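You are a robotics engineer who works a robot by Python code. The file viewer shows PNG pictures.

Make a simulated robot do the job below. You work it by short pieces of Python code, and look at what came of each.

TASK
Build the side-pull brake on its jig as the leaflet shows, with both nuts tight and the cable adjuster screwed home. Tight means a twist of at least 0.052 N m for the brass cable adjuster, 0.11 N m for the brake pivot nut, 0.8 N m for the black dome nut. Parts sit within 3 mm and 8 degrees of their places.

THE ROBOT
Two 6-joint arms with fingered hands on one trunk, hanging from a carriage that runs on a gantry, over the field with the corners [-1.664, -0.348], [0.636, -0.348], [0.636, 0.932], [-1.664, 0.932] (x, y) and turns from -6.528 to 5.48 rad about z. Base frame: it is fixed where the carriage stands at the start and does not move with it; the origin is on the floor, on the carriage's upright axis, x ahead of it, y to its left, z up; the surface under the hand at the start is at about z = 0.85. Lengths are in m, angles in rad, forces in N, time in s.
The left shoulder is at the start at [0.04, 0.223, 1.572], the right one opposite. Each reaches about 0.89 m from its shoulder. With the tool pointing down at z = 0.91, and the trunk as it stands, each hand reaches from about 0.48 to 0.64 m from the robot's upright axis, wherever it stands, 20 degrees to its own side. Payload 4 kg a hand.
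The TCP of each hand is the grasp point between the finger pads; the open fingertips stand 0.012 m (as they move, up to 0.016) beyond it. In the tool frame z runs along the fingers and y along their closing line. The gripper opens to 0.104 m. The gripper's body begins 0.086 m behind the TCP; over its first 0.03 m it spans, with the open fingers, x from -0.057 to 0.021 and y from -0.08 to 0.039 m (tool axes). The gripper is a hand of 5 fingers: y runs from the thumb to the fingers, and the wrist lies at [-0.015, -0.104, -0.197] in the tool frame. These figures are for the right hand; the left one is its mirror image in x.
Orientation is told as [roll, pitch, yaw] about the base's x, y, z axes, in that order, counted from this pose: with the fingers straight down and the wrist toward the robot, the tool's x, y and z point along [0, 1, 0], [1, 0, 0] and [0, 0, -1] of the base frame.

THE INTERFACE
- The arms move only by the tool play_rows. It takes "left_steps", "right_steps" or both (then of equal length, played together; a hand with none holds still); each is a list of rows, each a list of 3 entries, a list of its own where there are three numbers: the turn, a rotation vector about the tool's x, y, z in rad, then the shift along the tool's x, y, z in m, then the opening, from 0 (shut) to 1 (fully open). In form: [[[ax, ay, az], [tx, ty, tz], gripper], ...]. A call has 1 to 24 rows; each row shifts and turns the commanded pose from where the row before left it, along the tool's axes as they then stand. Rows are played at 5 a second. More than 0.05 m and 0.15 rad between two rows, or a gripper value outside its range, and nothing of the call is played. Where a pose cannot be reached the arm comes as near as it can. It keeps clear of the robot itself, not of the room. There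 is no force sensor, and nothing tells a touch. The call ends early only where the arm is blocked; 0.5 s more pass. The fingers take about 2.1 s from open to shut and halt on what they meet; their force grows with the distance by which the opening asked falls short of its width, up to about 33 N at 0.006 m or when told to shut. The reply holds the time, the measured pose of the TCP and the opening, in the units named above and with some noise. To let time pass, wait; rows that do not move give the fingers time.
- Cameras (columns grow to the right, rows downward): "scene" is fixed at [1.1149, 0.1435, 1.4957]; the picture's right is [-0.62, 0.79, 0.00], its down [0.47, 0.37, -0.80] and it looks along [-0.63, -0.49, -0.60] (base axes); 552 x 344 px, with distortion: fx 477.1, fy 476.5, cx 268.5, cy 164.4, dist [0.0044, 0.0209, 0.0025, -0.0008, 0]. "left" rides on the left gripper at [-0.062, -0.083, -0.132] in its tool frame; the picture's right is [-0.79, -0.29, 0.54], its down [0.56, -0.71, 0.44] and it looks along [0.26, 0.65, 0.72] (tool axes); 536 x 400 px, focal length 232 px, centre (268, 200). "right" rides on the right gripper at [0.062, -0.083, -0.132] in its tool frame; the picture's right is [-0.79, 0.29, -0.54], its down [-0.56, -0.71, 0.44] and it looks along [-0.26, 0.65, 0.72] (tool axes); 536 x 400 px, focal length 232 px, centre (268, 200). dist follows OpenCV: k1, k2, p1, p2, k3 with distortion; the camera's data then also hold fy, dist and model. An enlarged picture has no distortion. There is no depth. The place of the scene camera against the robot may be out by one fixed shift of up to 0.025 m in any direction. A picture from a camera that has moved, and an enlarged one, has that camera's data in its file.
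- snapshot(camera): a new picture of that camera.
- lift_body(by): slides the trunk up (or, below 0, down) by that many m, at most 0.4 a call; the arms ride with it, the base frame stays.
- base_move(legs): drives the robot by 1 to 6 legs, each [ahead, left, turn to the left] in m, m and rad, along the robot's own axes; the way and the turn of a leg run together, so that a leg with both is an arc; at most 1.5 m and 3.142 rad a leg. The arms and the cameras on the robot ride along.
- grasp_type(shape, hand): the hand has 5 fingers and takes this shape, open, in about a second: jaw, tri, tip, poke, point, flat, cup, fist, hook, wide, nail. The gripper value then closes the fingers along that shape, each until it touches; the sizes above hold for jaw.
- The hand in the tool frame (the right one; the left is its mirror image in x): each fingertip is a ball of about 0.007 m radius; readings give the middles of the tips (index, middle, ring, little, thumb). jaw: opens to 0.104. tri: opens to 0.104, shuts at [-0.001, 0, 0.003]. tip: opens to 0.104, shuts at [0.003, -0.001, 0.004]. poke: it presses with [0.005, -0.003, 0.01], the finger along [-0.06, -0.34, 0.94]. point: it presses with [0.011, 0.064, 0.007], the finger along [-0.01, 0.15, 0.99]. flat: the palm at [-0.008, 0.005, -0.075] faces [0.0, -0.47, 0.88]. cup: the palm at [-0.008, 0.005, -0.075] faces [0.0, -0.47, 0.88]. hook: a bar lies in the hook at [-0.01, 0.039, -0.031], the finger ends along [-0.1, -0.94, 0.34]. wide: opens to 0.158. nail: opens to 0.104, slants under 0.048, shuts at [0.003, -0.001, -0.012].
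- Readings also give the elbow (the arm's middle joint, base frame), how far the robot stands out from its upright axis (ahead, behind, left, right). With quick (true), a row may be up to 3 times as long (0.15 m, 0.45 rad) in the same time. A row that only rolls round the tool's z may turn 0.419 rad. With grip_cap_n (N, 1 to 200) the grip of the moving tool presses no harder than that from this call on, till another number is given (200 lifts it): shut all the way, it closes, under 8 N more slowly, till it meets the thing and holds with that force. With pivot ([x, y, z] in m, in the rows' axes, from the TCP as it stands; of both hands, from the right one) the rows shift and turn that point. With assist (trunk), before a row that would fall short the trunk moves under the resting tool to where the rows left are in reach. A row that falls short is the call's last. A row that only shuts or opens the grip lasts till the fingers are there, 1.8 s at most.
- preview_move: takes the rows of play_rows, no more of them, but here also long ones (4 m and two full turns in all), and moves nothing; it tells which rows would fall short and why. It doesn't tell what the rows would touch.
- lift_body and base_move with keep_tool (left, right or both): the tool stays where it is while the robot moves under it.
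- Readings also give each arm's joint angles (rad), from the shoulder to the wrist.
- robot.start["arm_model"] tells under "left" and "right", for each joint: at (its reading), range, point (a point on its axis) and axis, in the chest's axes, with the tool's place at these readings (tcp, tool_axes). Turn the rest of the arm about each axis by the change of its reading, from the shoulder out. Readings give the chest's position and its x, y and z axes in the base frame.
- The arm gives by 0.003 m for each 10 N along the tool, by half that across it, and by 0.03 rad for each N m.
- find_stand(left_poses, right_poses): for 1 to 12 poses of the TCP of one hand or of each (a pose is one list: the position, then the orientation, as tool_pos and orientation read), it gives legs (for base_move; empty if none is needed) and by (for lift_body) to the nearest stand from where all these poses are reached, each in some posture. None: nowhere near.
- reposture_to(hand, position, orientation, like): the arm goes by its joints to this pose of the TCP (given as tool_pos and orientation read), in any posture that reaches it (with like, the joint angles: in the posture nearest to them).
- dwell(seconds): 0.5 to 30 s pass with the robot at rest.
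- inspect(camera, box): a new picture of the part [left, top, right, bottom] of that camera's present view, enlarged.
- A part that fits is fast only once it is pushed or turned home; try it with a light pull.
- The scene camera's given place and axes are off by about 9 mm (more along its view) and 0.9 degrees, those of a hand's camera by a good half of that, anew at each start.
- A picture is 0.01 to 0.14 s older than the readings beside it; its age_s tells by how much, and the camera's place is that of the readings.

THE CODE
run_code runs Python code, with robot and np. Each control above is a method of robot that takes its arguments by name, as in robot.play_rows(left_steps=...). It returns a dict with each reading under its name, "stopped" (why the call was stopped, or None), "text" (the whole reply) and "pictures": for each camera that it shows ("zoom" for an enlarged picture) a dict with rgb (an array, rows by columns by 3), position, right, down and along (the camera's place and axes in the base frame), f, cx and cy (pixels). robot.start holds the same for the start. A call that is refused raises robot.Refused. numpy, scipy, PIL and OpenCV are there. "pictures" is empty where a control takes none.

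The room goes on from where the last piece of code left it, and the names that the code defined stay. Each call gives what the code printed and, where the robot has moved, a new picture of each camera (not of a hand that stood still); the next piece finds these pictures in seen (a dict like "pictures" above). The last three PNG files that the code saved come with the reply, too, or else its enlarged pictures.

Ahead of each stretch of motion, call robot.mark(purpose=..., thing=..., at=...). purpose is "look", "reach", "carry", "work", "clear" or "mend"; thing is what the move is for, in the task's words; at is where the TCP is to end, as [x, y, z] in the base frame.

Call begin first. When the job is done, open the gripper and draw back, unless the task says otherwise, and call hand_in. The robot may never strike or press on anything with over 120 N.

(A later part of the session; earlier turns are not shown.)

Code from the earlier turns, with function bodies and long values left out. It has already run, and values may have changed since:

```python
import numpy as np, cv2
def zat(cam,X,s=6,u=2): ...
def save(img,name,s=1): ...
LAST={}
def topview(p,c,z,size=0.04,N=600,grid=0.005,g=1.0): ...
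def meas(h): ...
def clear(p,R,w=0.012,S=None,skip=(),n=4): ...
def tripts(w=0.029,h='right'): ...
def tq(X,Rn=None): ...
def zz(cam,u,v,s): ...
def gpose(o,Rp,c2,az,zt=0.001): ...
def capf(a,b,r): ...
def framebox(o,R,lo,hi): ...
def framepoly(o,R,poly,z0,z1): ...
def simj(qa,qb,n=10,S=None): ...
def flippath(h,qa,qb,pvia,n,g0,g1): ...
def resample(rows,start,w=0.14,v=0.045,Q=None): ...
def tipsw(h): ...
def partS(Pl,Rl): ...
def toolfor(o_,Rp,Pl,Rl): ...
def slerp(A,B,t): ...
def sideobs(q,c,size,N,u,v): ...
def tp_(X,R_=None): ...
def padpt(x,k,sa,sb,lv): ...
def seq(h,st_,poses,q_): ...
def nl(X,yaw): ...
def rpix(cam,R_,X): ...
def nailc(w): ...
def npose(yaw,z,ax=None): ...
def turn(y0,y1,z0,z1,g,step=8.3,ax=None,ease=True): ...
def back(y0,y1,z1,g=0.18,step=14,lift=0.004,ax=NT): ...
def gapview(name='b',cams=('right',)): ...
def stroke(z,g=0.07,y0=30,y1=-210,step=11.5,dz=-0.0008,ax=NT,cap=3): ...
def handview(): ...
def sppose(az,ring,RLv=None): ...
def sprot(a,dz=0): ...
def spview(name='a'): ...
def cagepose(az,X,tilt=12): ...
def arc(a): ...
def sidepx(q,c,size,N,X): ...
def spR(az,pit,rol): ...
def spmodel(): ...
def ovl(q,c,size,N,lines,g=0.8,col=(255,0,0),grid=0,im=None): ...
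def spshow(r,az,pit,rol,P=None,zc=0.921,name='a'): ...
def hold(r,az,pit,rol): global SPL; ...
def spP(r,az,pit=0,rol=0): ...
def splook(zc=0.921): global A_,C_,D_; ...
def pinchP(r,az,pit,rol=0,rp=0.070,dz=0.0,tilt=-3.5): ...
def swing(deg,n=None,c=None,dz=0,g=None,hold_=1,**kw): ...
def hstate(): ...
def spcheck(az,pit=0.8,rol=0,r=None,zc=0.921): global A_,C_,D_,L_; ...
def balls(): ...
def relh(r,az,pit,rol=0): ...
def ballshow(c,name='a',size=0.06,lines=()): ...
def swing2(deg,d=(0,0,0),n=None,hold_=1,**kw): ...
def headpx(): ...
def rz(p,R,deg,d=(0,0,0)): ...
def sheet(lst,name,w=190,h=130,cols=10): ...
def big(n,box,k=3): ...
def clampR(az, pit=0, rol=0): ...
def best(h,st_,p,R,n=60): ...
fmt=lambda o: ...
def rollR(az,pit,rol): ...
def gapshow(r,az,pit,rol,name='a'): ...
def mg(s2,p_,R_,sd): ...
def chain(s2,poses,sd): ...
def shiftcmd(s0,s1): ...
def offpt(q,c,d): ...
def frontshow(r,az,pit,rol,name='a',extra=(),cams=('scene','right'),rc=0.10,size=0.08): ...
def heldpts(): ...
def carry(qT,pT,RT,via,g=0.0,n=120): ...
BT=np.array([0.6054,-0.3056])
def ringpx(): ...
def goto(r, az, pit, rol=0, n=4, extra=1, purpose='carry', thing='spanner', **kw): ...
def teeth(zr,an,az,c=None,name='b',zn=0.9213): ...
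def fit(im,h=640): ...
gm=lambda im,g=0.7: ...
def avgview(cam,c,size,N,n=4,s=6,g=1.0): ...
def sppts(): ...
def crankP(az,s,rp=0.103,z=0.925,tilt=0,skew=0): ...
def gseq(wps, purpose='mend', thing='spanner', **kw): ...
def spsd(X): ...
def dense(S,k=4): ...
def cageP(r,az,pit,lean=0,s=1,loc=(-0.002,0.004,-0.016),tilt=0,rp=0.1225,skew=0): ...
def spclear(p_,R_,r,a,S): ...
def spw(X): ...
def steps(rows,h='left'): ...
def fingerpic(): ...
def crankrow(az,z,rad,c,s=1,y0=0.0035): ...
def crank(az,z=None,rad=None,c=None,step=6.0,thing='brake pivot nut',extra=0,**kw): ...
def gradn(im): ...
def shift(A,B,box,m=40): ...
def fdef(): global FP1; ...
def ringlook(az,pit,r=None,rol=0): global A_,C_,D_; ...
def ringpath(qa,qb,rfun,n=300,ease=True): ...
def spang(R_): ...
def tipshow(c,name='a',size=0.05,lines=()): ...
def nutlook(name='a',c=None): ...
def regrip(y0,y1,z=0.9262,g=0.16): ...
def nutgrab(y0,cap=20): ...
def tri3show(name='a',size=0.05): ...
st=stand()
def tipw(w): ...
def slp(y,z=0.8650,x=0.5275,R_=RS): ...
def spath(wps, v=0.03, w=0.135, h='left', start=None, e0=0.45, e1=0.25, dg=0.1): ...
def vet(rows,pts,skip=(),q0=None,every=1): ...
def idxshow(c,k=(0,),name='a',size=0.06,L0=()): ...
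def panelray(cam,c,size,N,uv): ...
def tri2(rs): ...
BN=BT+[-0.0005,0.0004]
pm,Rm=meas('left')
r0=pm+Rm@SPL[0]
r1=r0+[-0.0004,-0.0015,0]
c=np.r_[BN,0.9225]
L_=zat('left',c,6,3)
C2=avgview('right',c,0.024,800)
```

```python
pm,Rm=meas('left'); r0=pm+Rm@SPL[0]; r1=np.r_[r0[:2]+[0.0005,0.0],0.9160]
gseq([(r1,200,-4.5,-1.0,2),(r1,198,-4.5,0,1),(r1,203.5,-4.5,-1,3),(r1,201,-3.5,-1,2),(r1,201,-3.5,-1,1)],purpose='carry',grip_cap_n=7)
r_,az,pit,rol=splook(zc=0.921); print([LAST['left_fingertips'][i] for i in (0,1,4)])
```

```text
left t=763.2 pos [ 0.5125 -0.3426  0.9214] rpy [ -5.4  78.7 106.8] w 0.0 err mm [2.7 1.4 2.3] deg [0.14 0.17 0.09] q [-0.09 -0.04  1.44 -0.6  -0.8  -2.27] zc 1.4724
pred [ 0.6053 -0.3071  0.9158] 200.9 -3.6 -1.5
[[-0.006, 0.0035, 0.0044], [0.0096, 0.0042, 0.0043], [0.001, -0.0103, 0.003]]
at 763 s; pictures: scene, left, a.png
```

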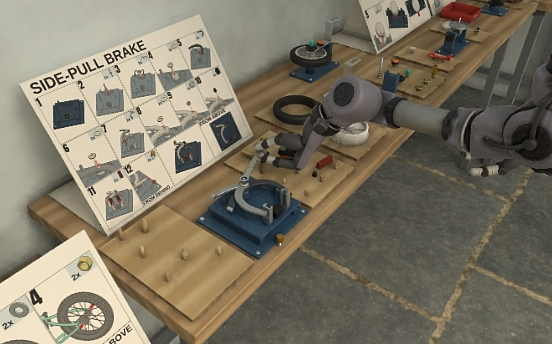

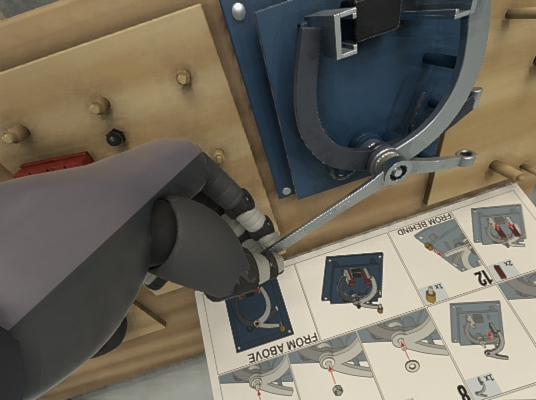

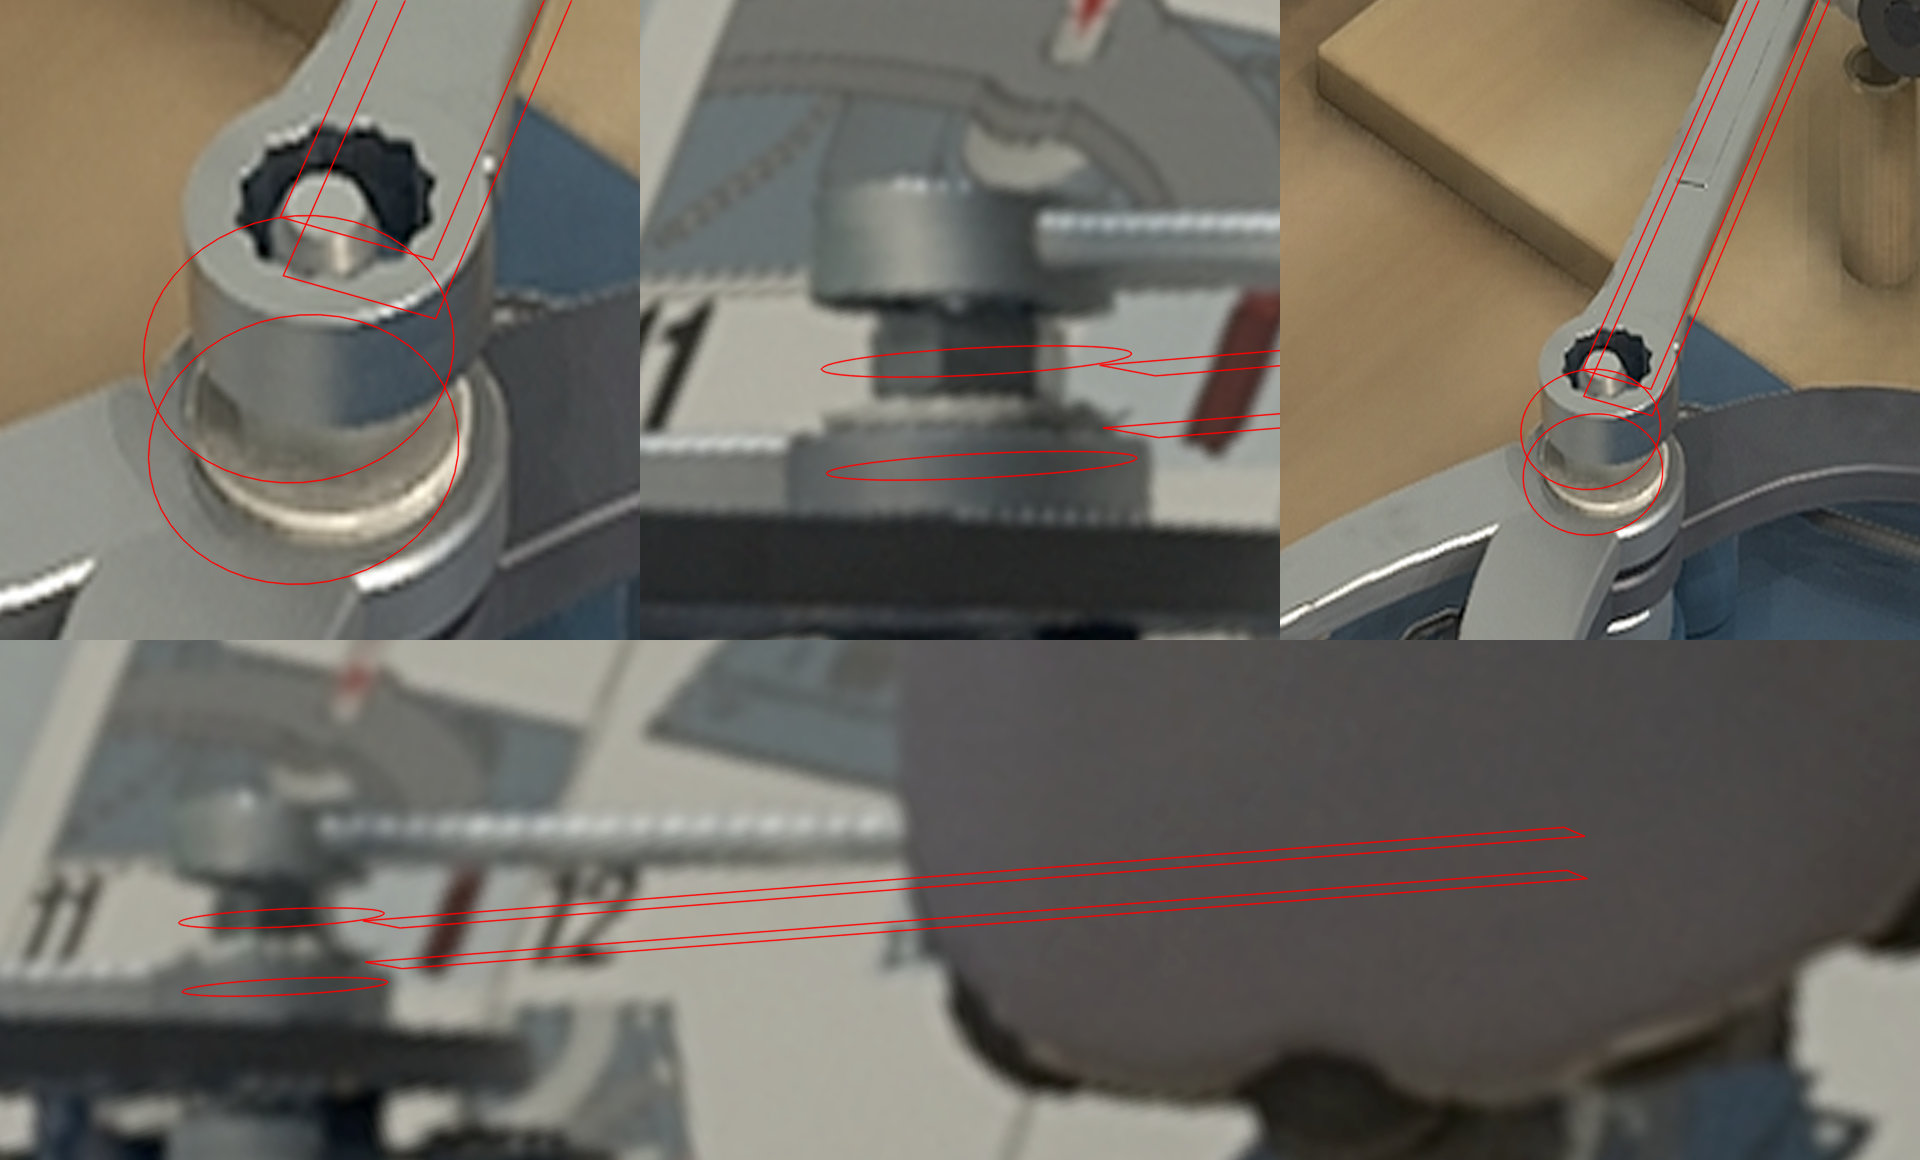

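```python
u=spR(202.5,0,0)[:,0]; rb=np.array([0.6052,-0.3060,0])
def rz_(dr,z): return rb+u*dr*0.001+[0,0,z]
gseq([(rz_(-1.6,0.9215),202.5,-10,-2,3),(rz_(-1.6,0.9205),202.5,-10.5,-2,1),(rz_(1.2,0.9195),203,-10.5,-2,3),(rz_(1.0,0.9170),202,-5,-2,3),(rz_(0.2,0.9165),202.5,-2,-2,2),(rz_(0.2,0.9165),202.5,-2,-2,1)],purpose='carry',grip_cap_n=7)
r_,az,pit,rol=splook(zc=0.921); print([LAST['left_fingertips'][i] for i in (0,1,4)])
```

```text
left t=766.1 pos [ 0.5136 -0.3427  0.92  ] rpy [-13.7  78.2 100.4] w 0.0 err mm [3.2 2.9 3. ] deg [-0.04 -0.02  0.27] q [-0.07 -0.05  1.4  -0.65 -0.83 -2.23] zc 1.4724
pred [ 0.6055 -0.3044  0.9173] 202.7 -1.9 -1.8
[[-0.006, 0.0035, 0.0044], [0.0096, 0.0042, 0.0043], [0.001, -0.0103, 0.003]]
at 766 s; pictures: scene, left, a.png
```

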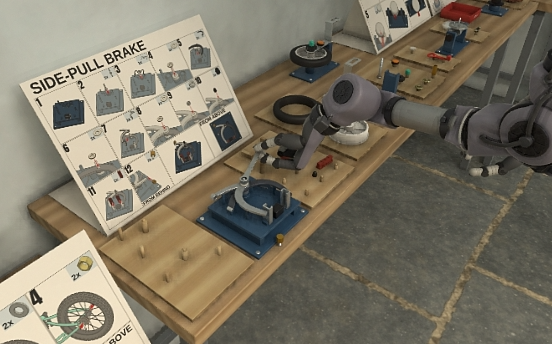

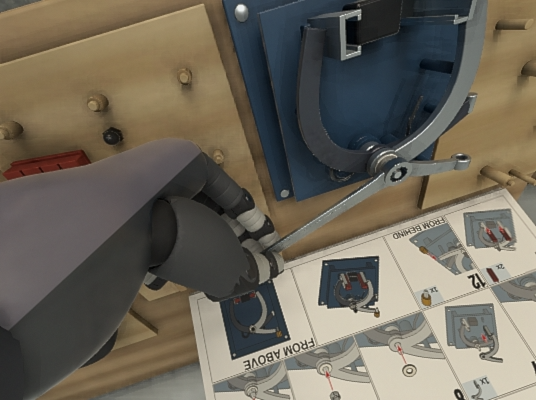

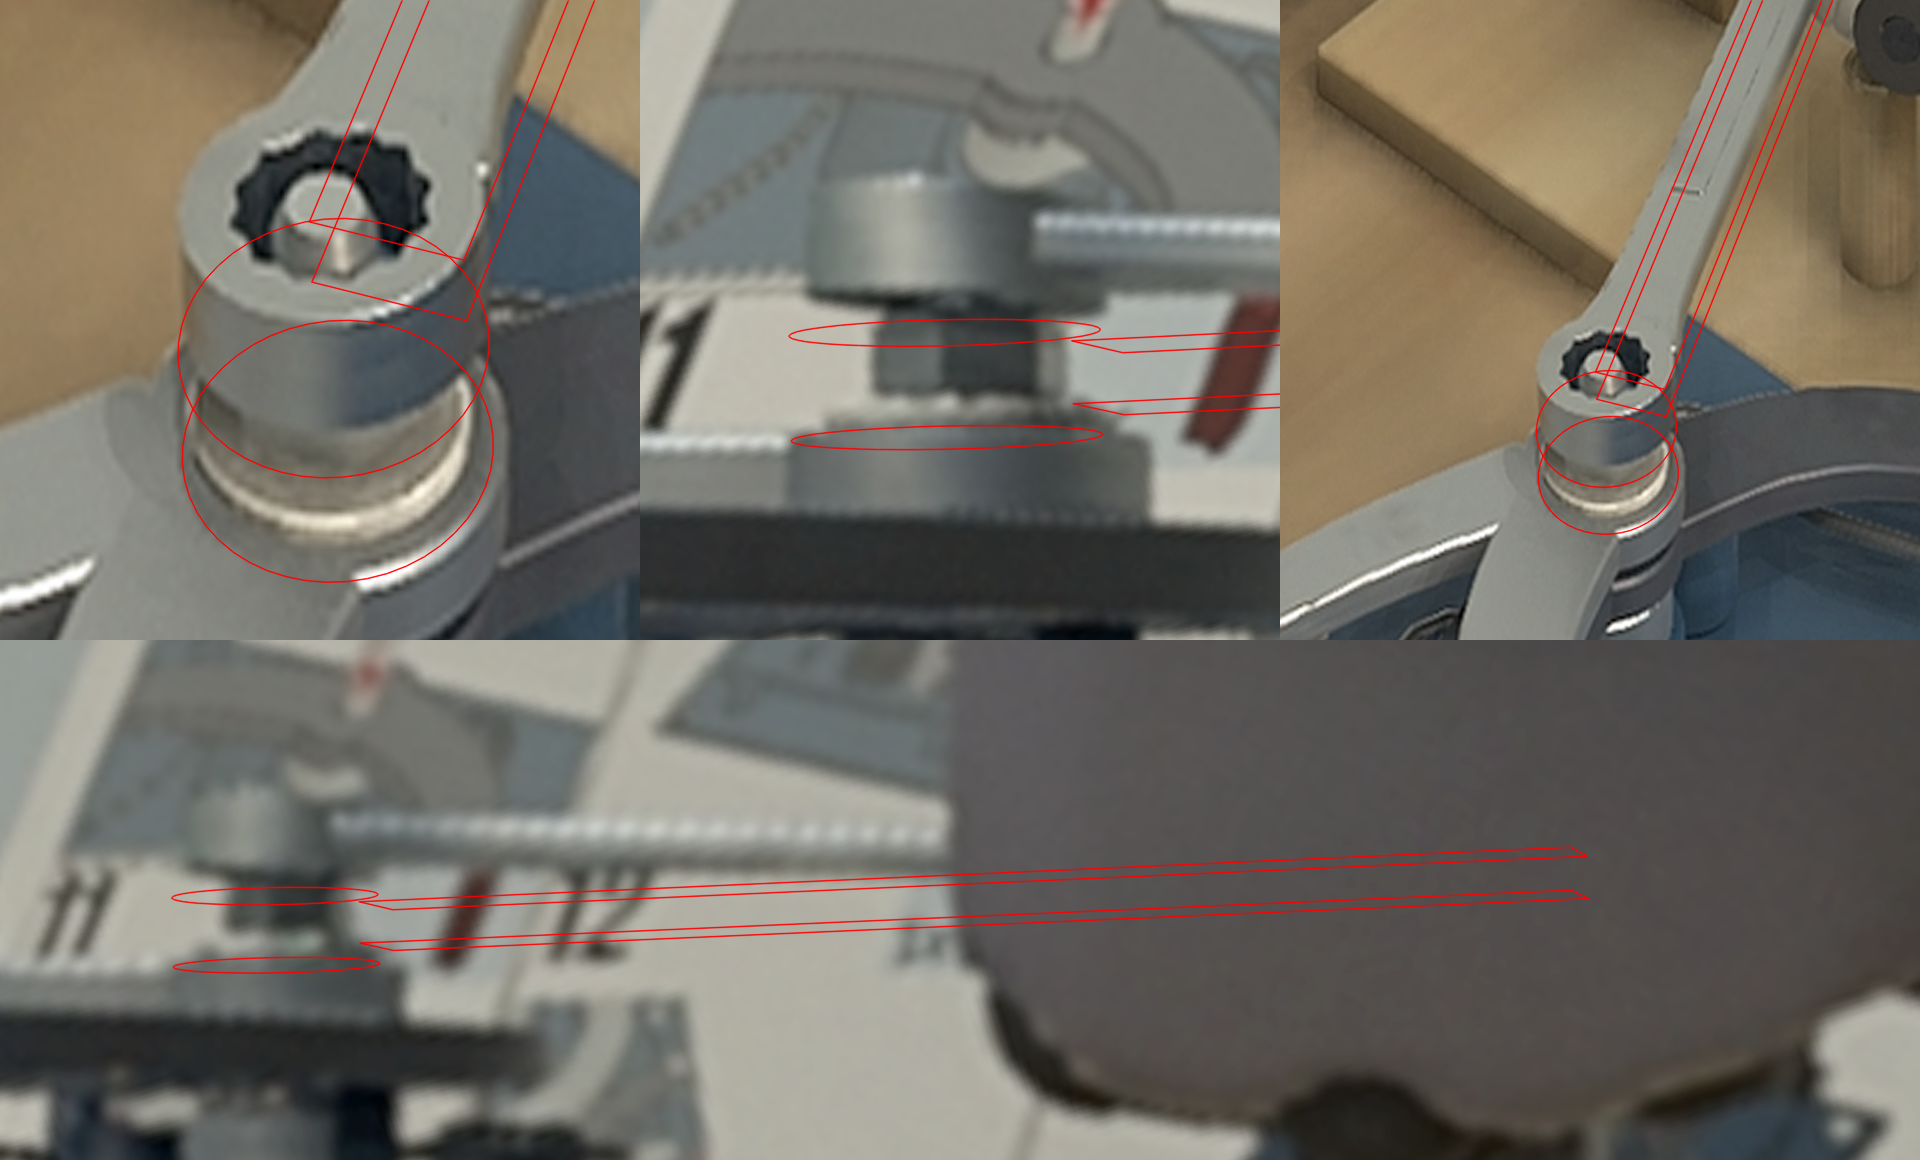

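```python
pm,Rm=meas('left'); r0=pm+Rm@SPL[0]; t_=np.array([0.386,-0.922,0])
rb=np.r_[r0[:2],0]+t_*0.0008
gseq([(rz_(-0.8,0.9205),203,-12,-2,3),(rz_(-0.8,0.9205),203,-12,-2,1)],purpose='carry',grip_cap_n=7)
r_,az,pit,rol=splook(zc=0.921); print([LAST['left_fingertips'][i] for i in (0,1,4)])
```

```text
left t=767.3 pos [ 0.5164 -0.3446  0.9398] rpy [ 32.3  76.  145.5] w 0.0 err mm [3.2 1.3 1.5] deg [-0.03  0.1   0.08] q [-0.11 -0.01  1.56 -0.43 -0.82 -2.28] zc 1.4724
pred [ 0.6062 -0.3069  0.9195] 202.8 -12.1 -2.0
[[-0.006, 0.0035, 0.0044], [0.0096, 0.0042, 0.0043], [0.001, -0.0103, 0.003]]
at 767 s; pictures: scene, left, a.png
```

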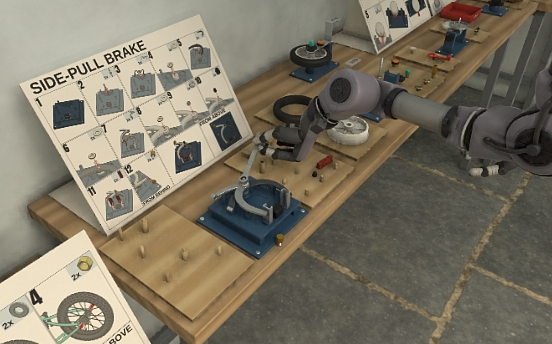

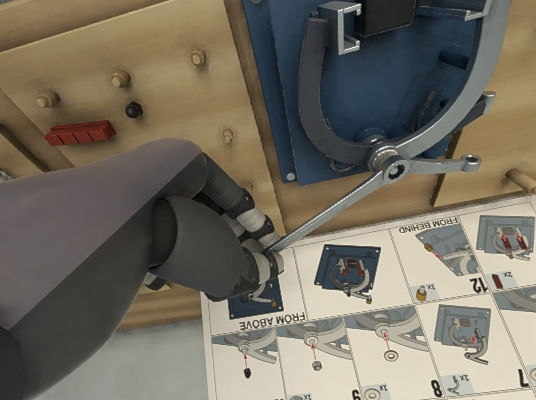

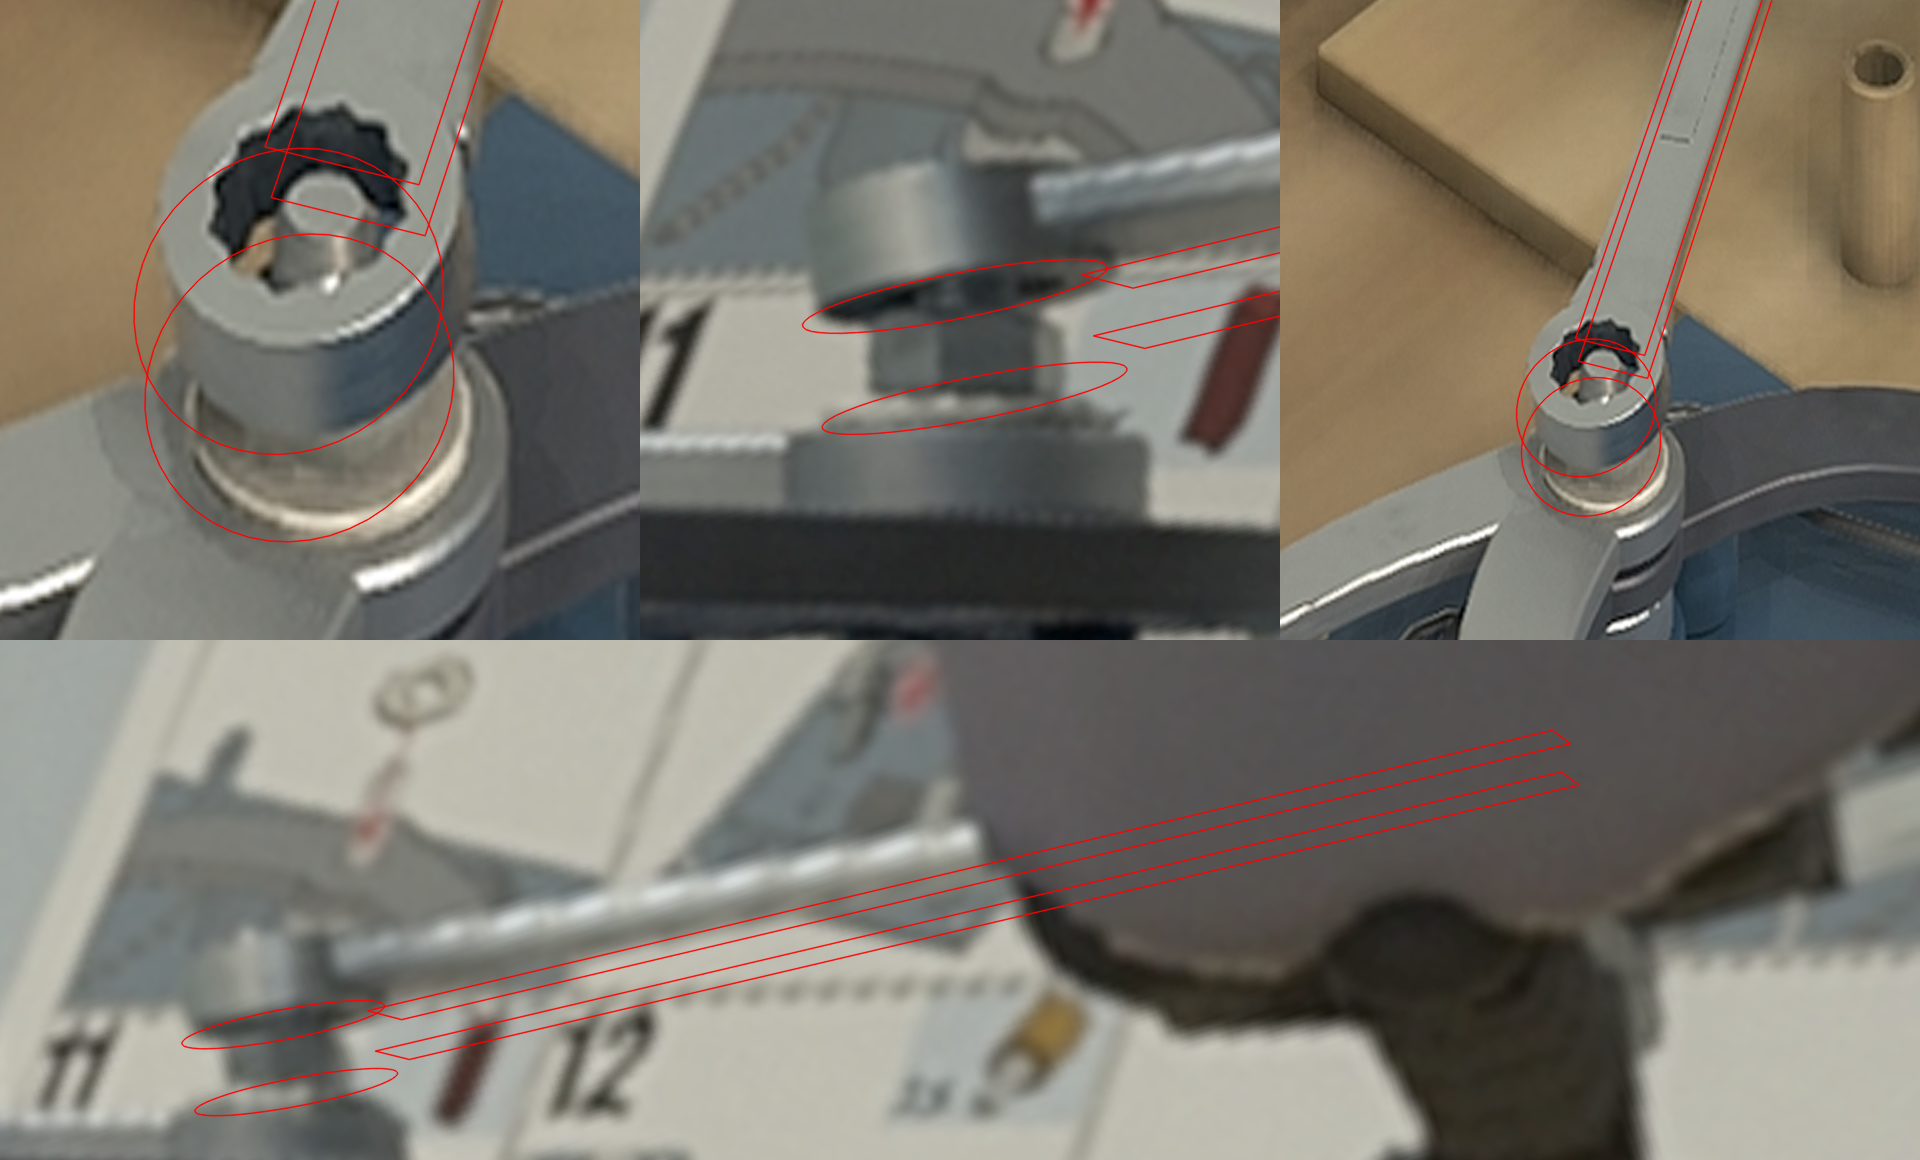

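```python
pm,Rm=meas('left'); r0=pm+Rm@SPL[0]
rb=np.r_[r0[:2],0]-t_*0.0009
gseq([(rz_(-1.8,0.9192),203.3,-12,-2,3),(rz_(-1.8,0.9192),203.3,-12,-2,1)],purpose='carry',grip_cap_n=7)
r_,az,pit,rol=splook(zc=0.921)
```

```text
left t=768.2 pos [ 0.5165 -0.3435  0.9394] rpy [ 32.   76.  145.7] w 0.0 err mm [1.7 1.7 1.6] deg [-0.04  0.15  0.1 ] q [-0.11 -0.01  1.56 -0.44 -0.83 -2.27] zc 1.4724
pred [ 0.606  -0.305   0.9193] 203.3 -12.0 -2.0
at 768 s; pictures: scene, a.png
```

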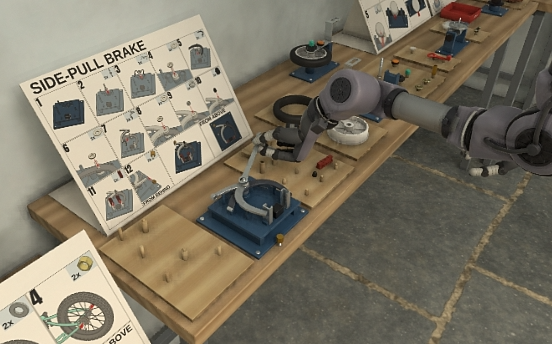

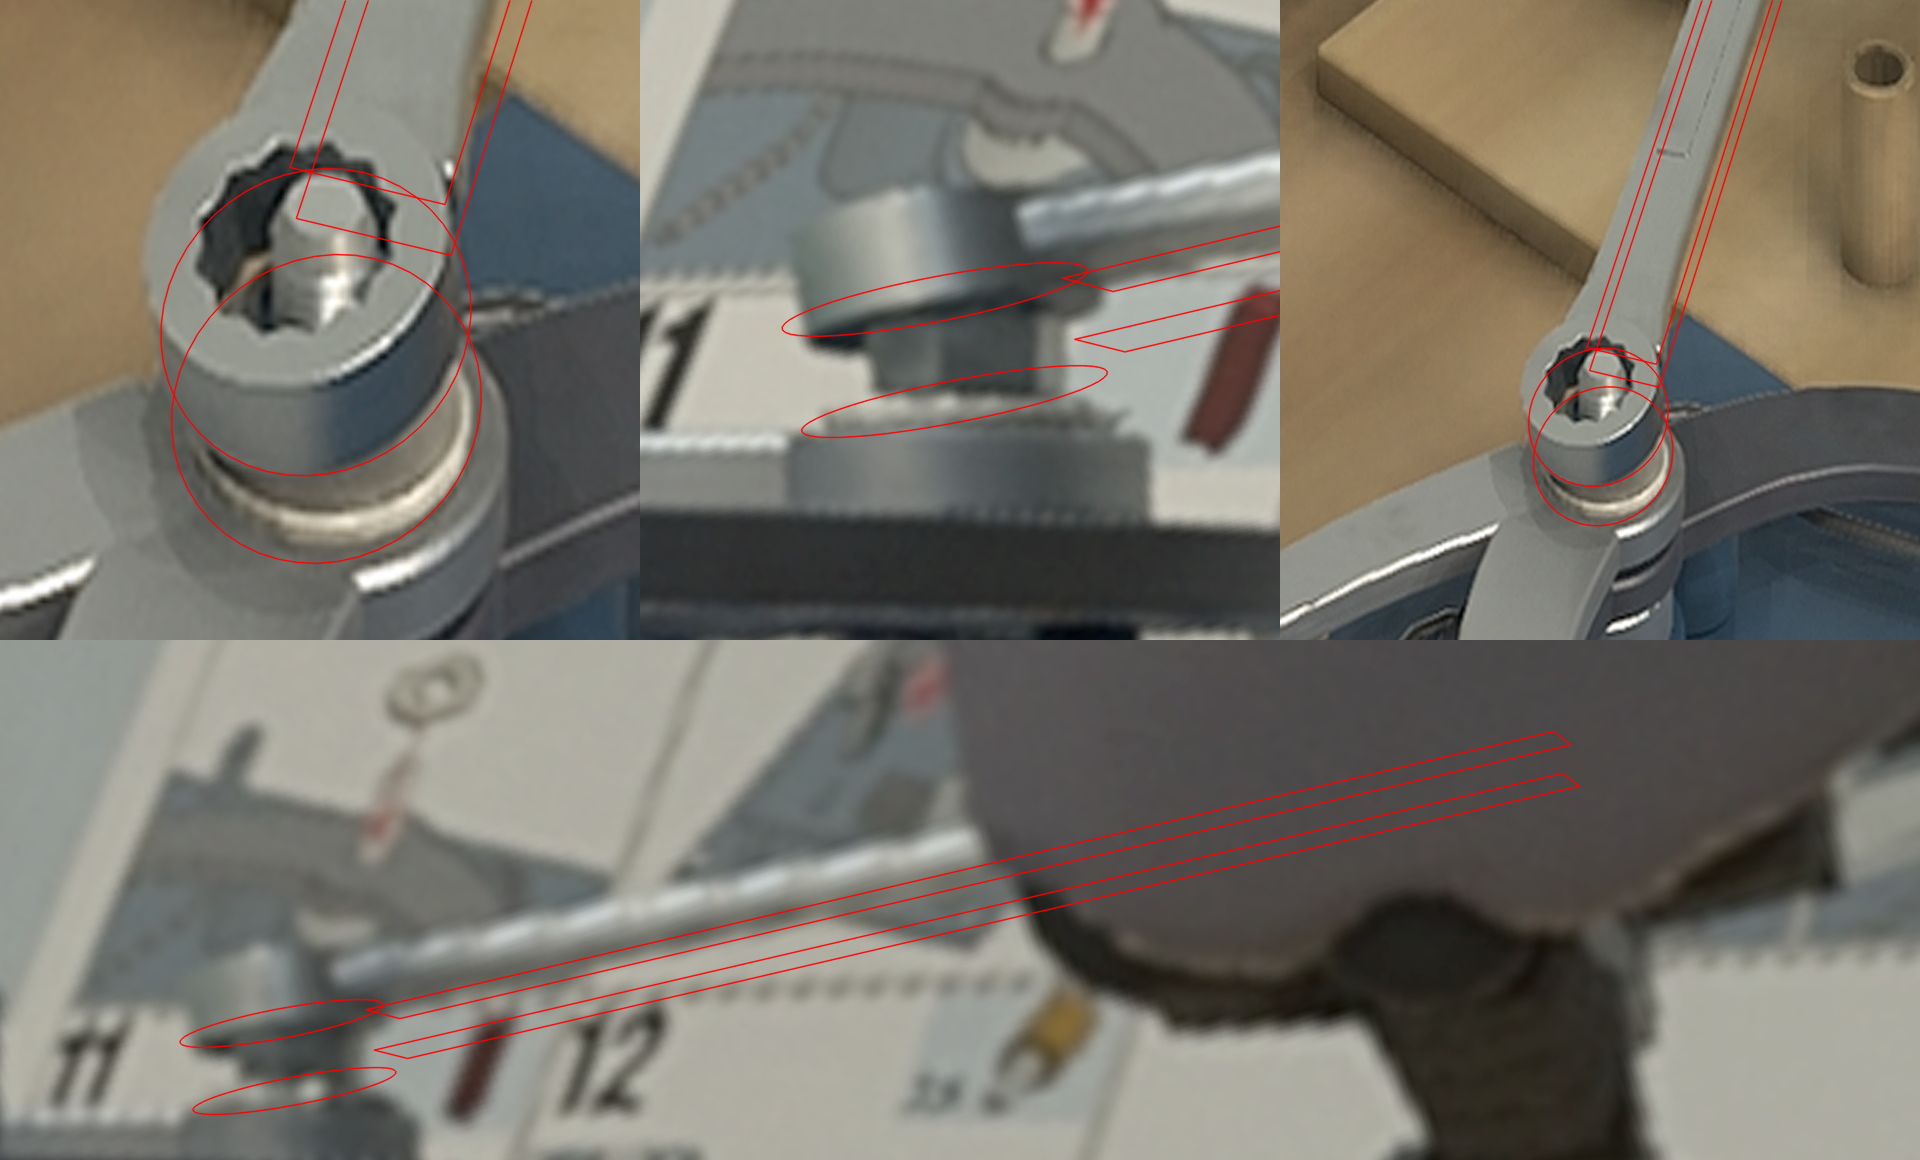

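```python
pm,Rm=meas('left'); r0=pm+Rm@SPL[0]
rb=np.r_[r0[:2],0]-t_*0.0003
gseq([(rz_(2.2,0.9180),203.3,-12,-2,3),(rz_(2.4,0.9165),205,-9,-2,2),(rz_(2.2,0.9160),202,-6,-2,2),(rz_(1.8,0.9160),203.5,-3,-2,2),(rz_(1.8,0.9160),203.5,-3,-2,1)],purpose='carry',grip_cap_n=7)
r_,az,pit,rol=splook(zc=0.921)
```

```text
left t=770.3 pos [ 0.5132 -0.3431  0.9207] rpy [ -7.7  78.3 107. ] w 0.0 err mm [1.6 3.5 2.1] deg [-0.29  0.17  0.  ] q [-0.06 -0.04  1.4  -0.64 -0.83 -2.22] zc 1.4724
pred [ 0.6044 -0.3036  0.9159] 203.4 -3.1 -1.8
at 770 s; pictures: scene, left, a.png
```

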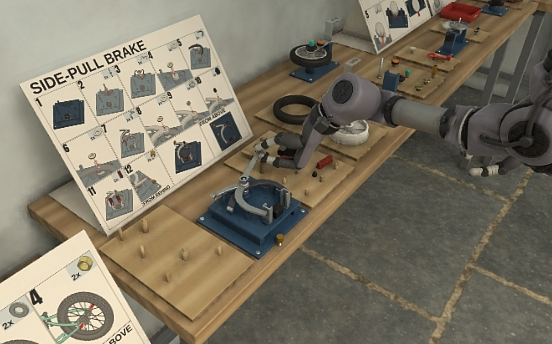

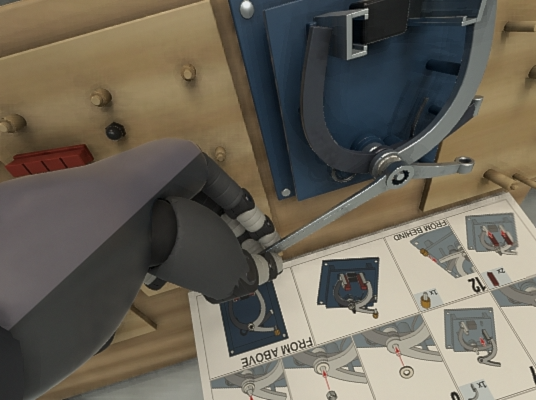

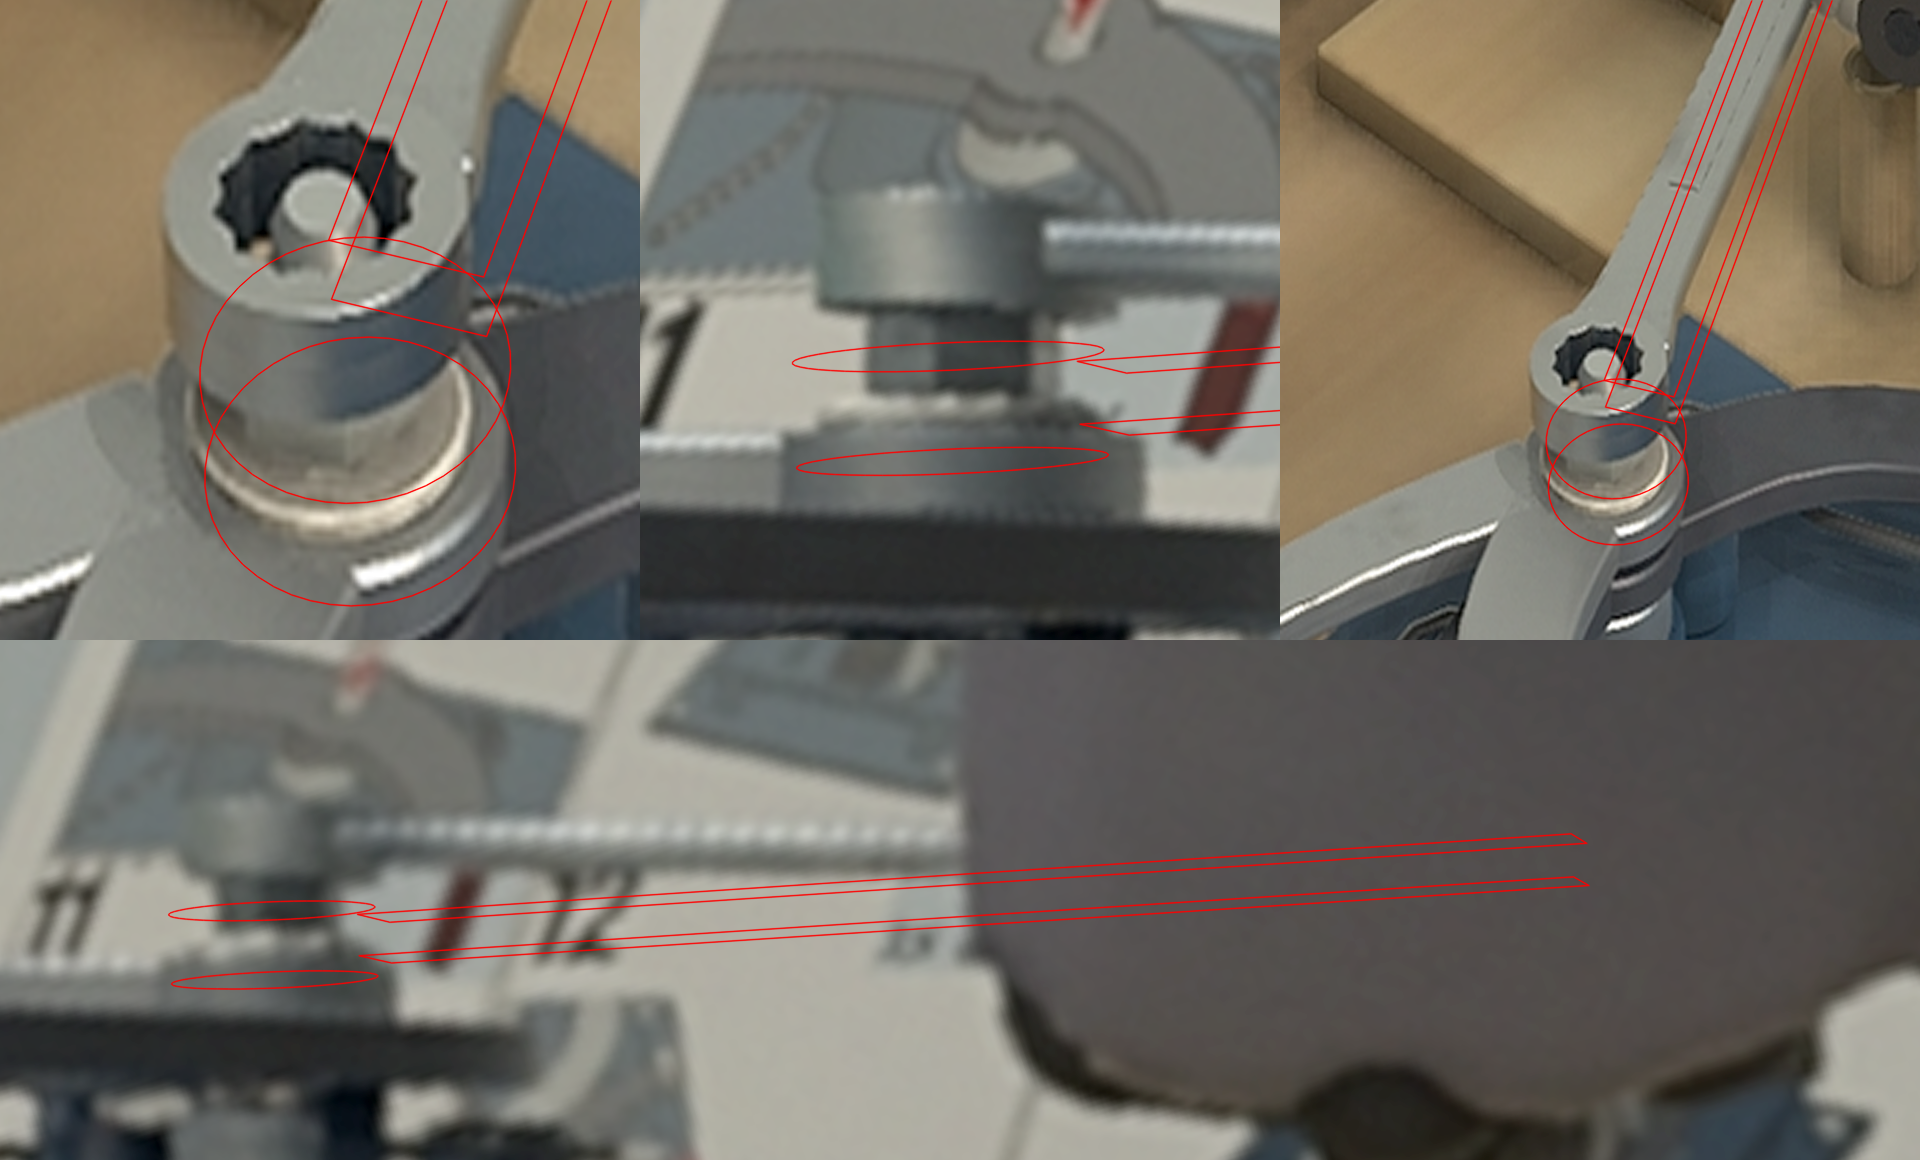

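```python
pm,Rm=meas('left'); r0=pm+Rm@SPL[0]; a0=spang(Rm); print(r0,a0)
hold(np.array([0.6047,-0.3061,r0[2]]),a0[0]-1.4,a0[1],a0[2]); print(SPL[0])
for pit,rol in ((-4,-4),(-6,-4),(-4,-8)):
  o=[]
  for az in (238,233,228,223,218,213,208,200,190,180,172):
    p_,R_=spP(np.r_[BT,0.920],az,pit,rol); m_,q_=mg(st,p_,R_,[0.4,0,0.9,-0.7,-1.2,-1.6])
    o.append((az,round(m_,2),clear(p_,R_,S=tripts(0.003,'left'),skip=('spanner',),n=1)[0][:2]))
  print(pit,rol,o)
```

```text
[ 0.6044 -0.3036  0.9159] [203.4  -3.1  -1.8]
[-0.0984  0.0064  0.0058]
-4 -4 [(238, np.float64(0.15), (12.5, 'tube2')), (233, np.float64(0.14), (10.1, 'tube2')), (228, np.float64(0.13), (6.9, 'tube2')), (223, np.float64(0.13), (5.5, 'tube2')), (218, np.float64(0.12), (6.7, 'tube2')), (213, np.float64(0.12), (9.4, 'tube2')), (208, np.float64(0.12), (12.3, 'tube2')), (200, np.float64(0.14), (17.5, 'tube2')), (190, np.float64(0.17), (22.4, 'peg4')), (180, np.float64(0.22), (26.7, 'peg4')), (172, np.float64(0.04), (24.0, 'peg1'))]
-6 -4 [(238, np.float64(0.15), (15.4, 'tube2')), (233, np.float64(0.14), (13.3, 'tube2')), (228, np.float64(0.13), (10.6, 'tube2')), (223, np.float64(0.13), (9.4, 'tube2')), (218, np.float64(0.13), (10.3, 'tube2')), (213, np.float64(0.13), (13.0, 'tube2')), (208, np.float64(0.13), (15.9, 'tube2')), (200, np.float64(0.14), (20.8, 'tube2')), (190, np.float64(0.18), (26.2, 'peg4')), (180, np.float64(0.21), (30.3, 'peg4')), (172, np.float64(0.04), (27.6, 'peg1'))]
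-4 -8 [(238, np.float64(0.16), (15.4, 'tube2')), (233, np.float64(0.15), (13.7, 'tube2')), (228, np.float64(0.14), (9.4, 'tube2')), (223, np.float64(0.14), (8.6, 'tube2')), (218, np.float64(0.13), (10.1, 'tube2')), (213, np.float64(0.13), (12.2, 'tube2')), (208, np.float64(0.13), (14.4, 'tube2')), (200, np.float64(0.15), (18.8, 'tube2')), (190, np.float64(0.18), (25.6, 'peg4')), (180, np.float64(0.18), (29.3, 'peg4')), (172, np.float64(0.02), (26.5, 'peg1'))]
at 770 s; pictures: none, as the robot has not moved
```

```python
gseq([(np.r_[BN,0.922],203,-3,-2,1),(np.r_[BN,0.9268],208,-2,-3,2),(np.r_[BN,0.9268],228,-2,-3,4),(np.r_[BN,0.9262],233.3,-1,-3,2),(np.r_[BN,0.9262],233.3,-1,-3,1)],purpose='carry',grip_cap_n=7)
r_,az,pit,rol=splook(zc=0.921)
```

```text
left t=772.7 pos [ 0.5482 -0.3841  0.9269] rpy [-17.2  76.6 129.5] w 0.0 err mm [1.9 4.  1.8] deg [-0.04  0.02  0.49] q [ 0.3  -0.04  0.96 -0.78 -1.16 -1.69] zc 1.4724
pred [ 0.6066 -0.3044  0.9261] 233.8 -0.8 -3.2
at 773 s; pictures: scene, left, a.png
```

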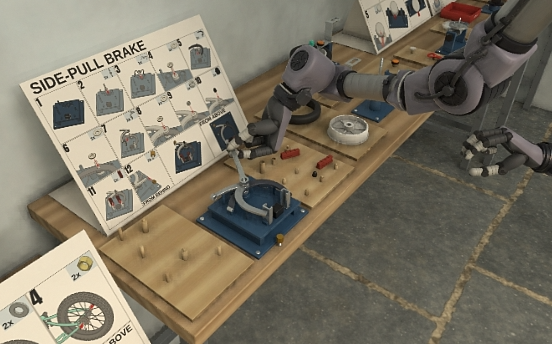

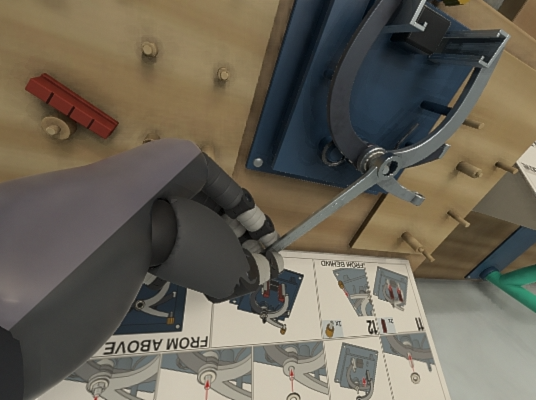

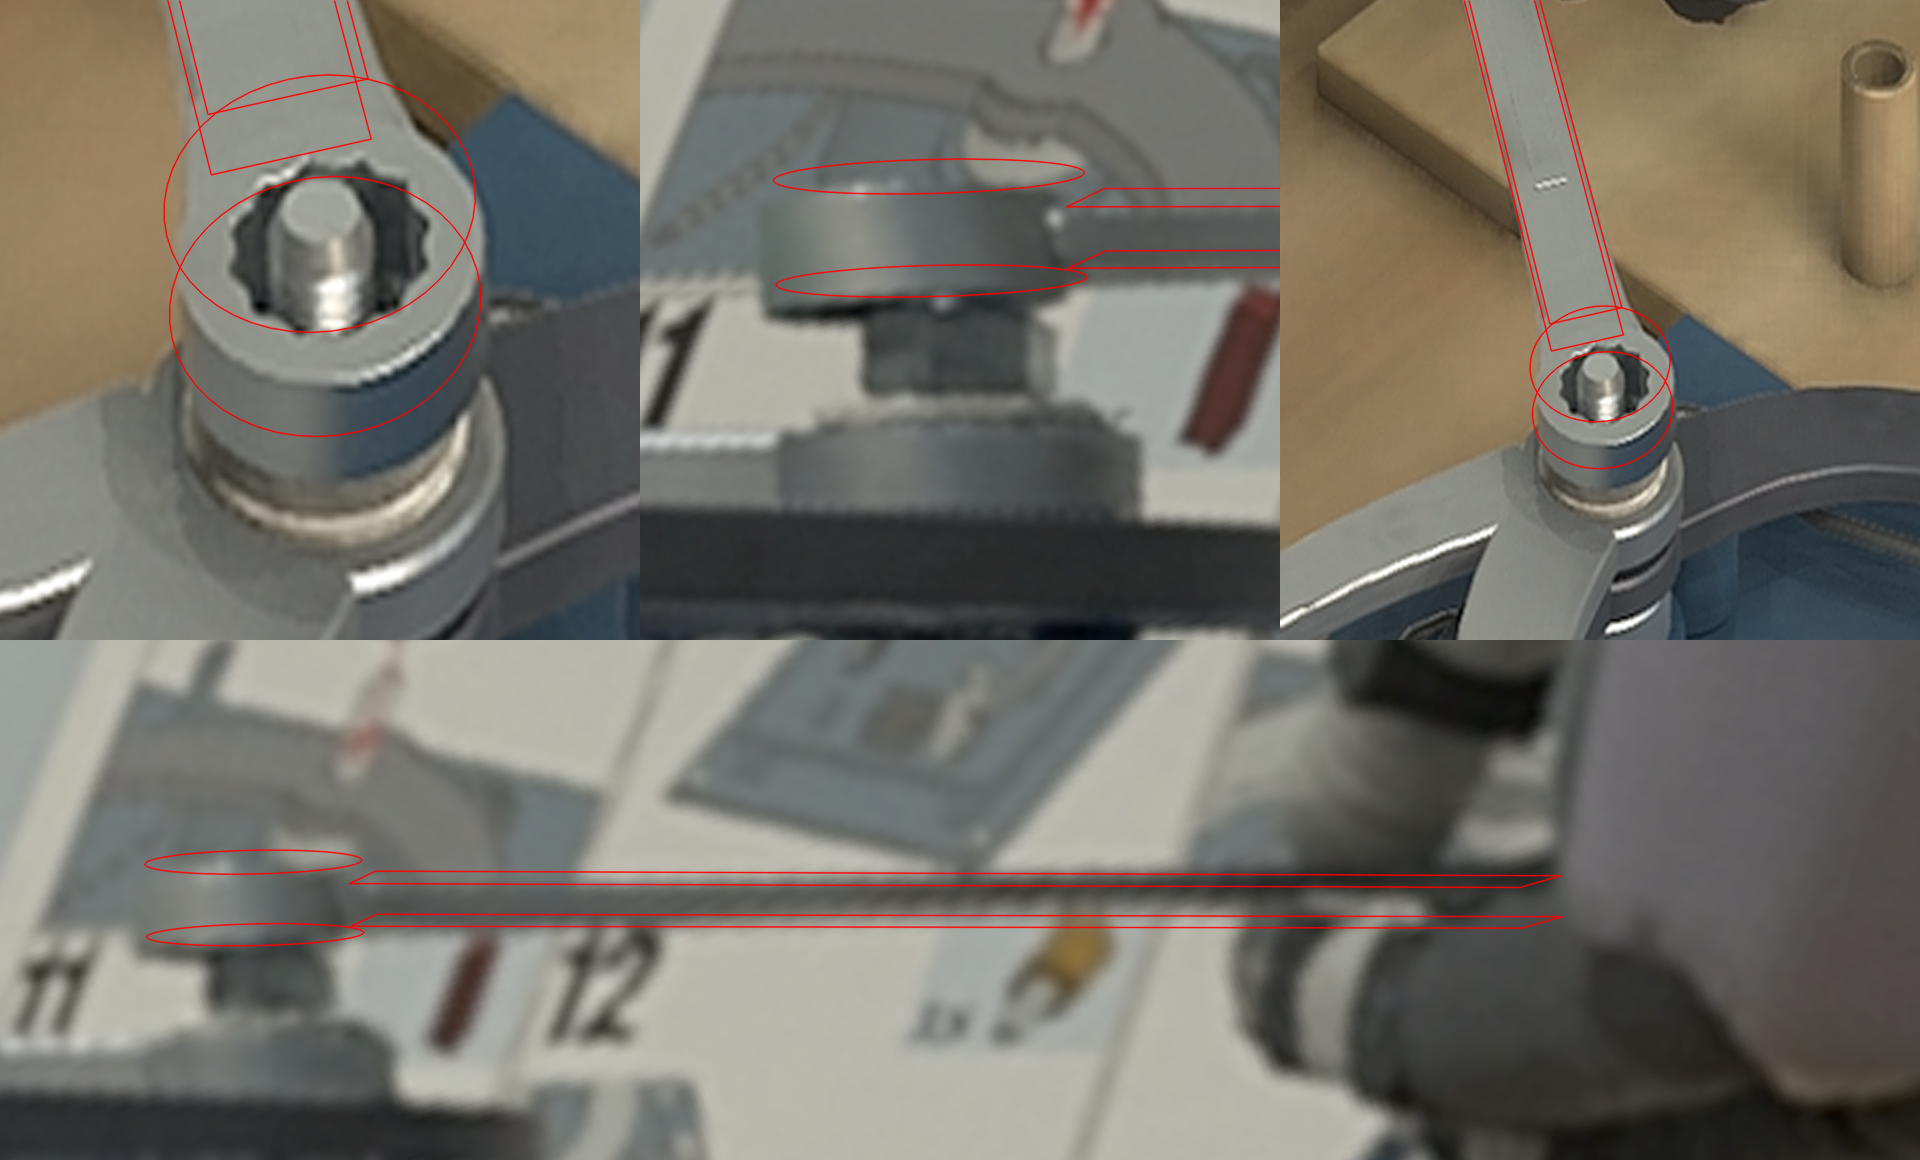

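```python
pm,Rm=meas('left'); r0=pm+Rm@SPL[0]; u=spR(233.5,0,0)[:,0]; t_=spR(233.5,0,0)[:,1]
rb=np.r_[r0[:2],0]
gseq([(rz_(0.3,0.9205),233.6,-7,-3,3),(rz_(3.3,0.9185),233.6,-7.5,-3,5),(rz_(3.3,0.9185),233.6,-7.5,-3,1)],purpose='carry',grip_cap_n=7)
r_,az,pit,rol=splook(zc=0.921)
```

```text
left t=774.6 pos [ 0.5472 -0.3867  0.9321] rpy [ 12.5  76.9 158.1] w 0.0 err mm [2.8 3.4 2.5] deg [-0.12 -0.06  0.31] q [ 0.25 -0.03  1.06 -0.75 -1.09 -1.66] zc 1.4724
pred [ 0.6057 -0.308   0.9197] 233.4 -7.5 -2.8
at 775 s; pictures: scene, left, a.png
```

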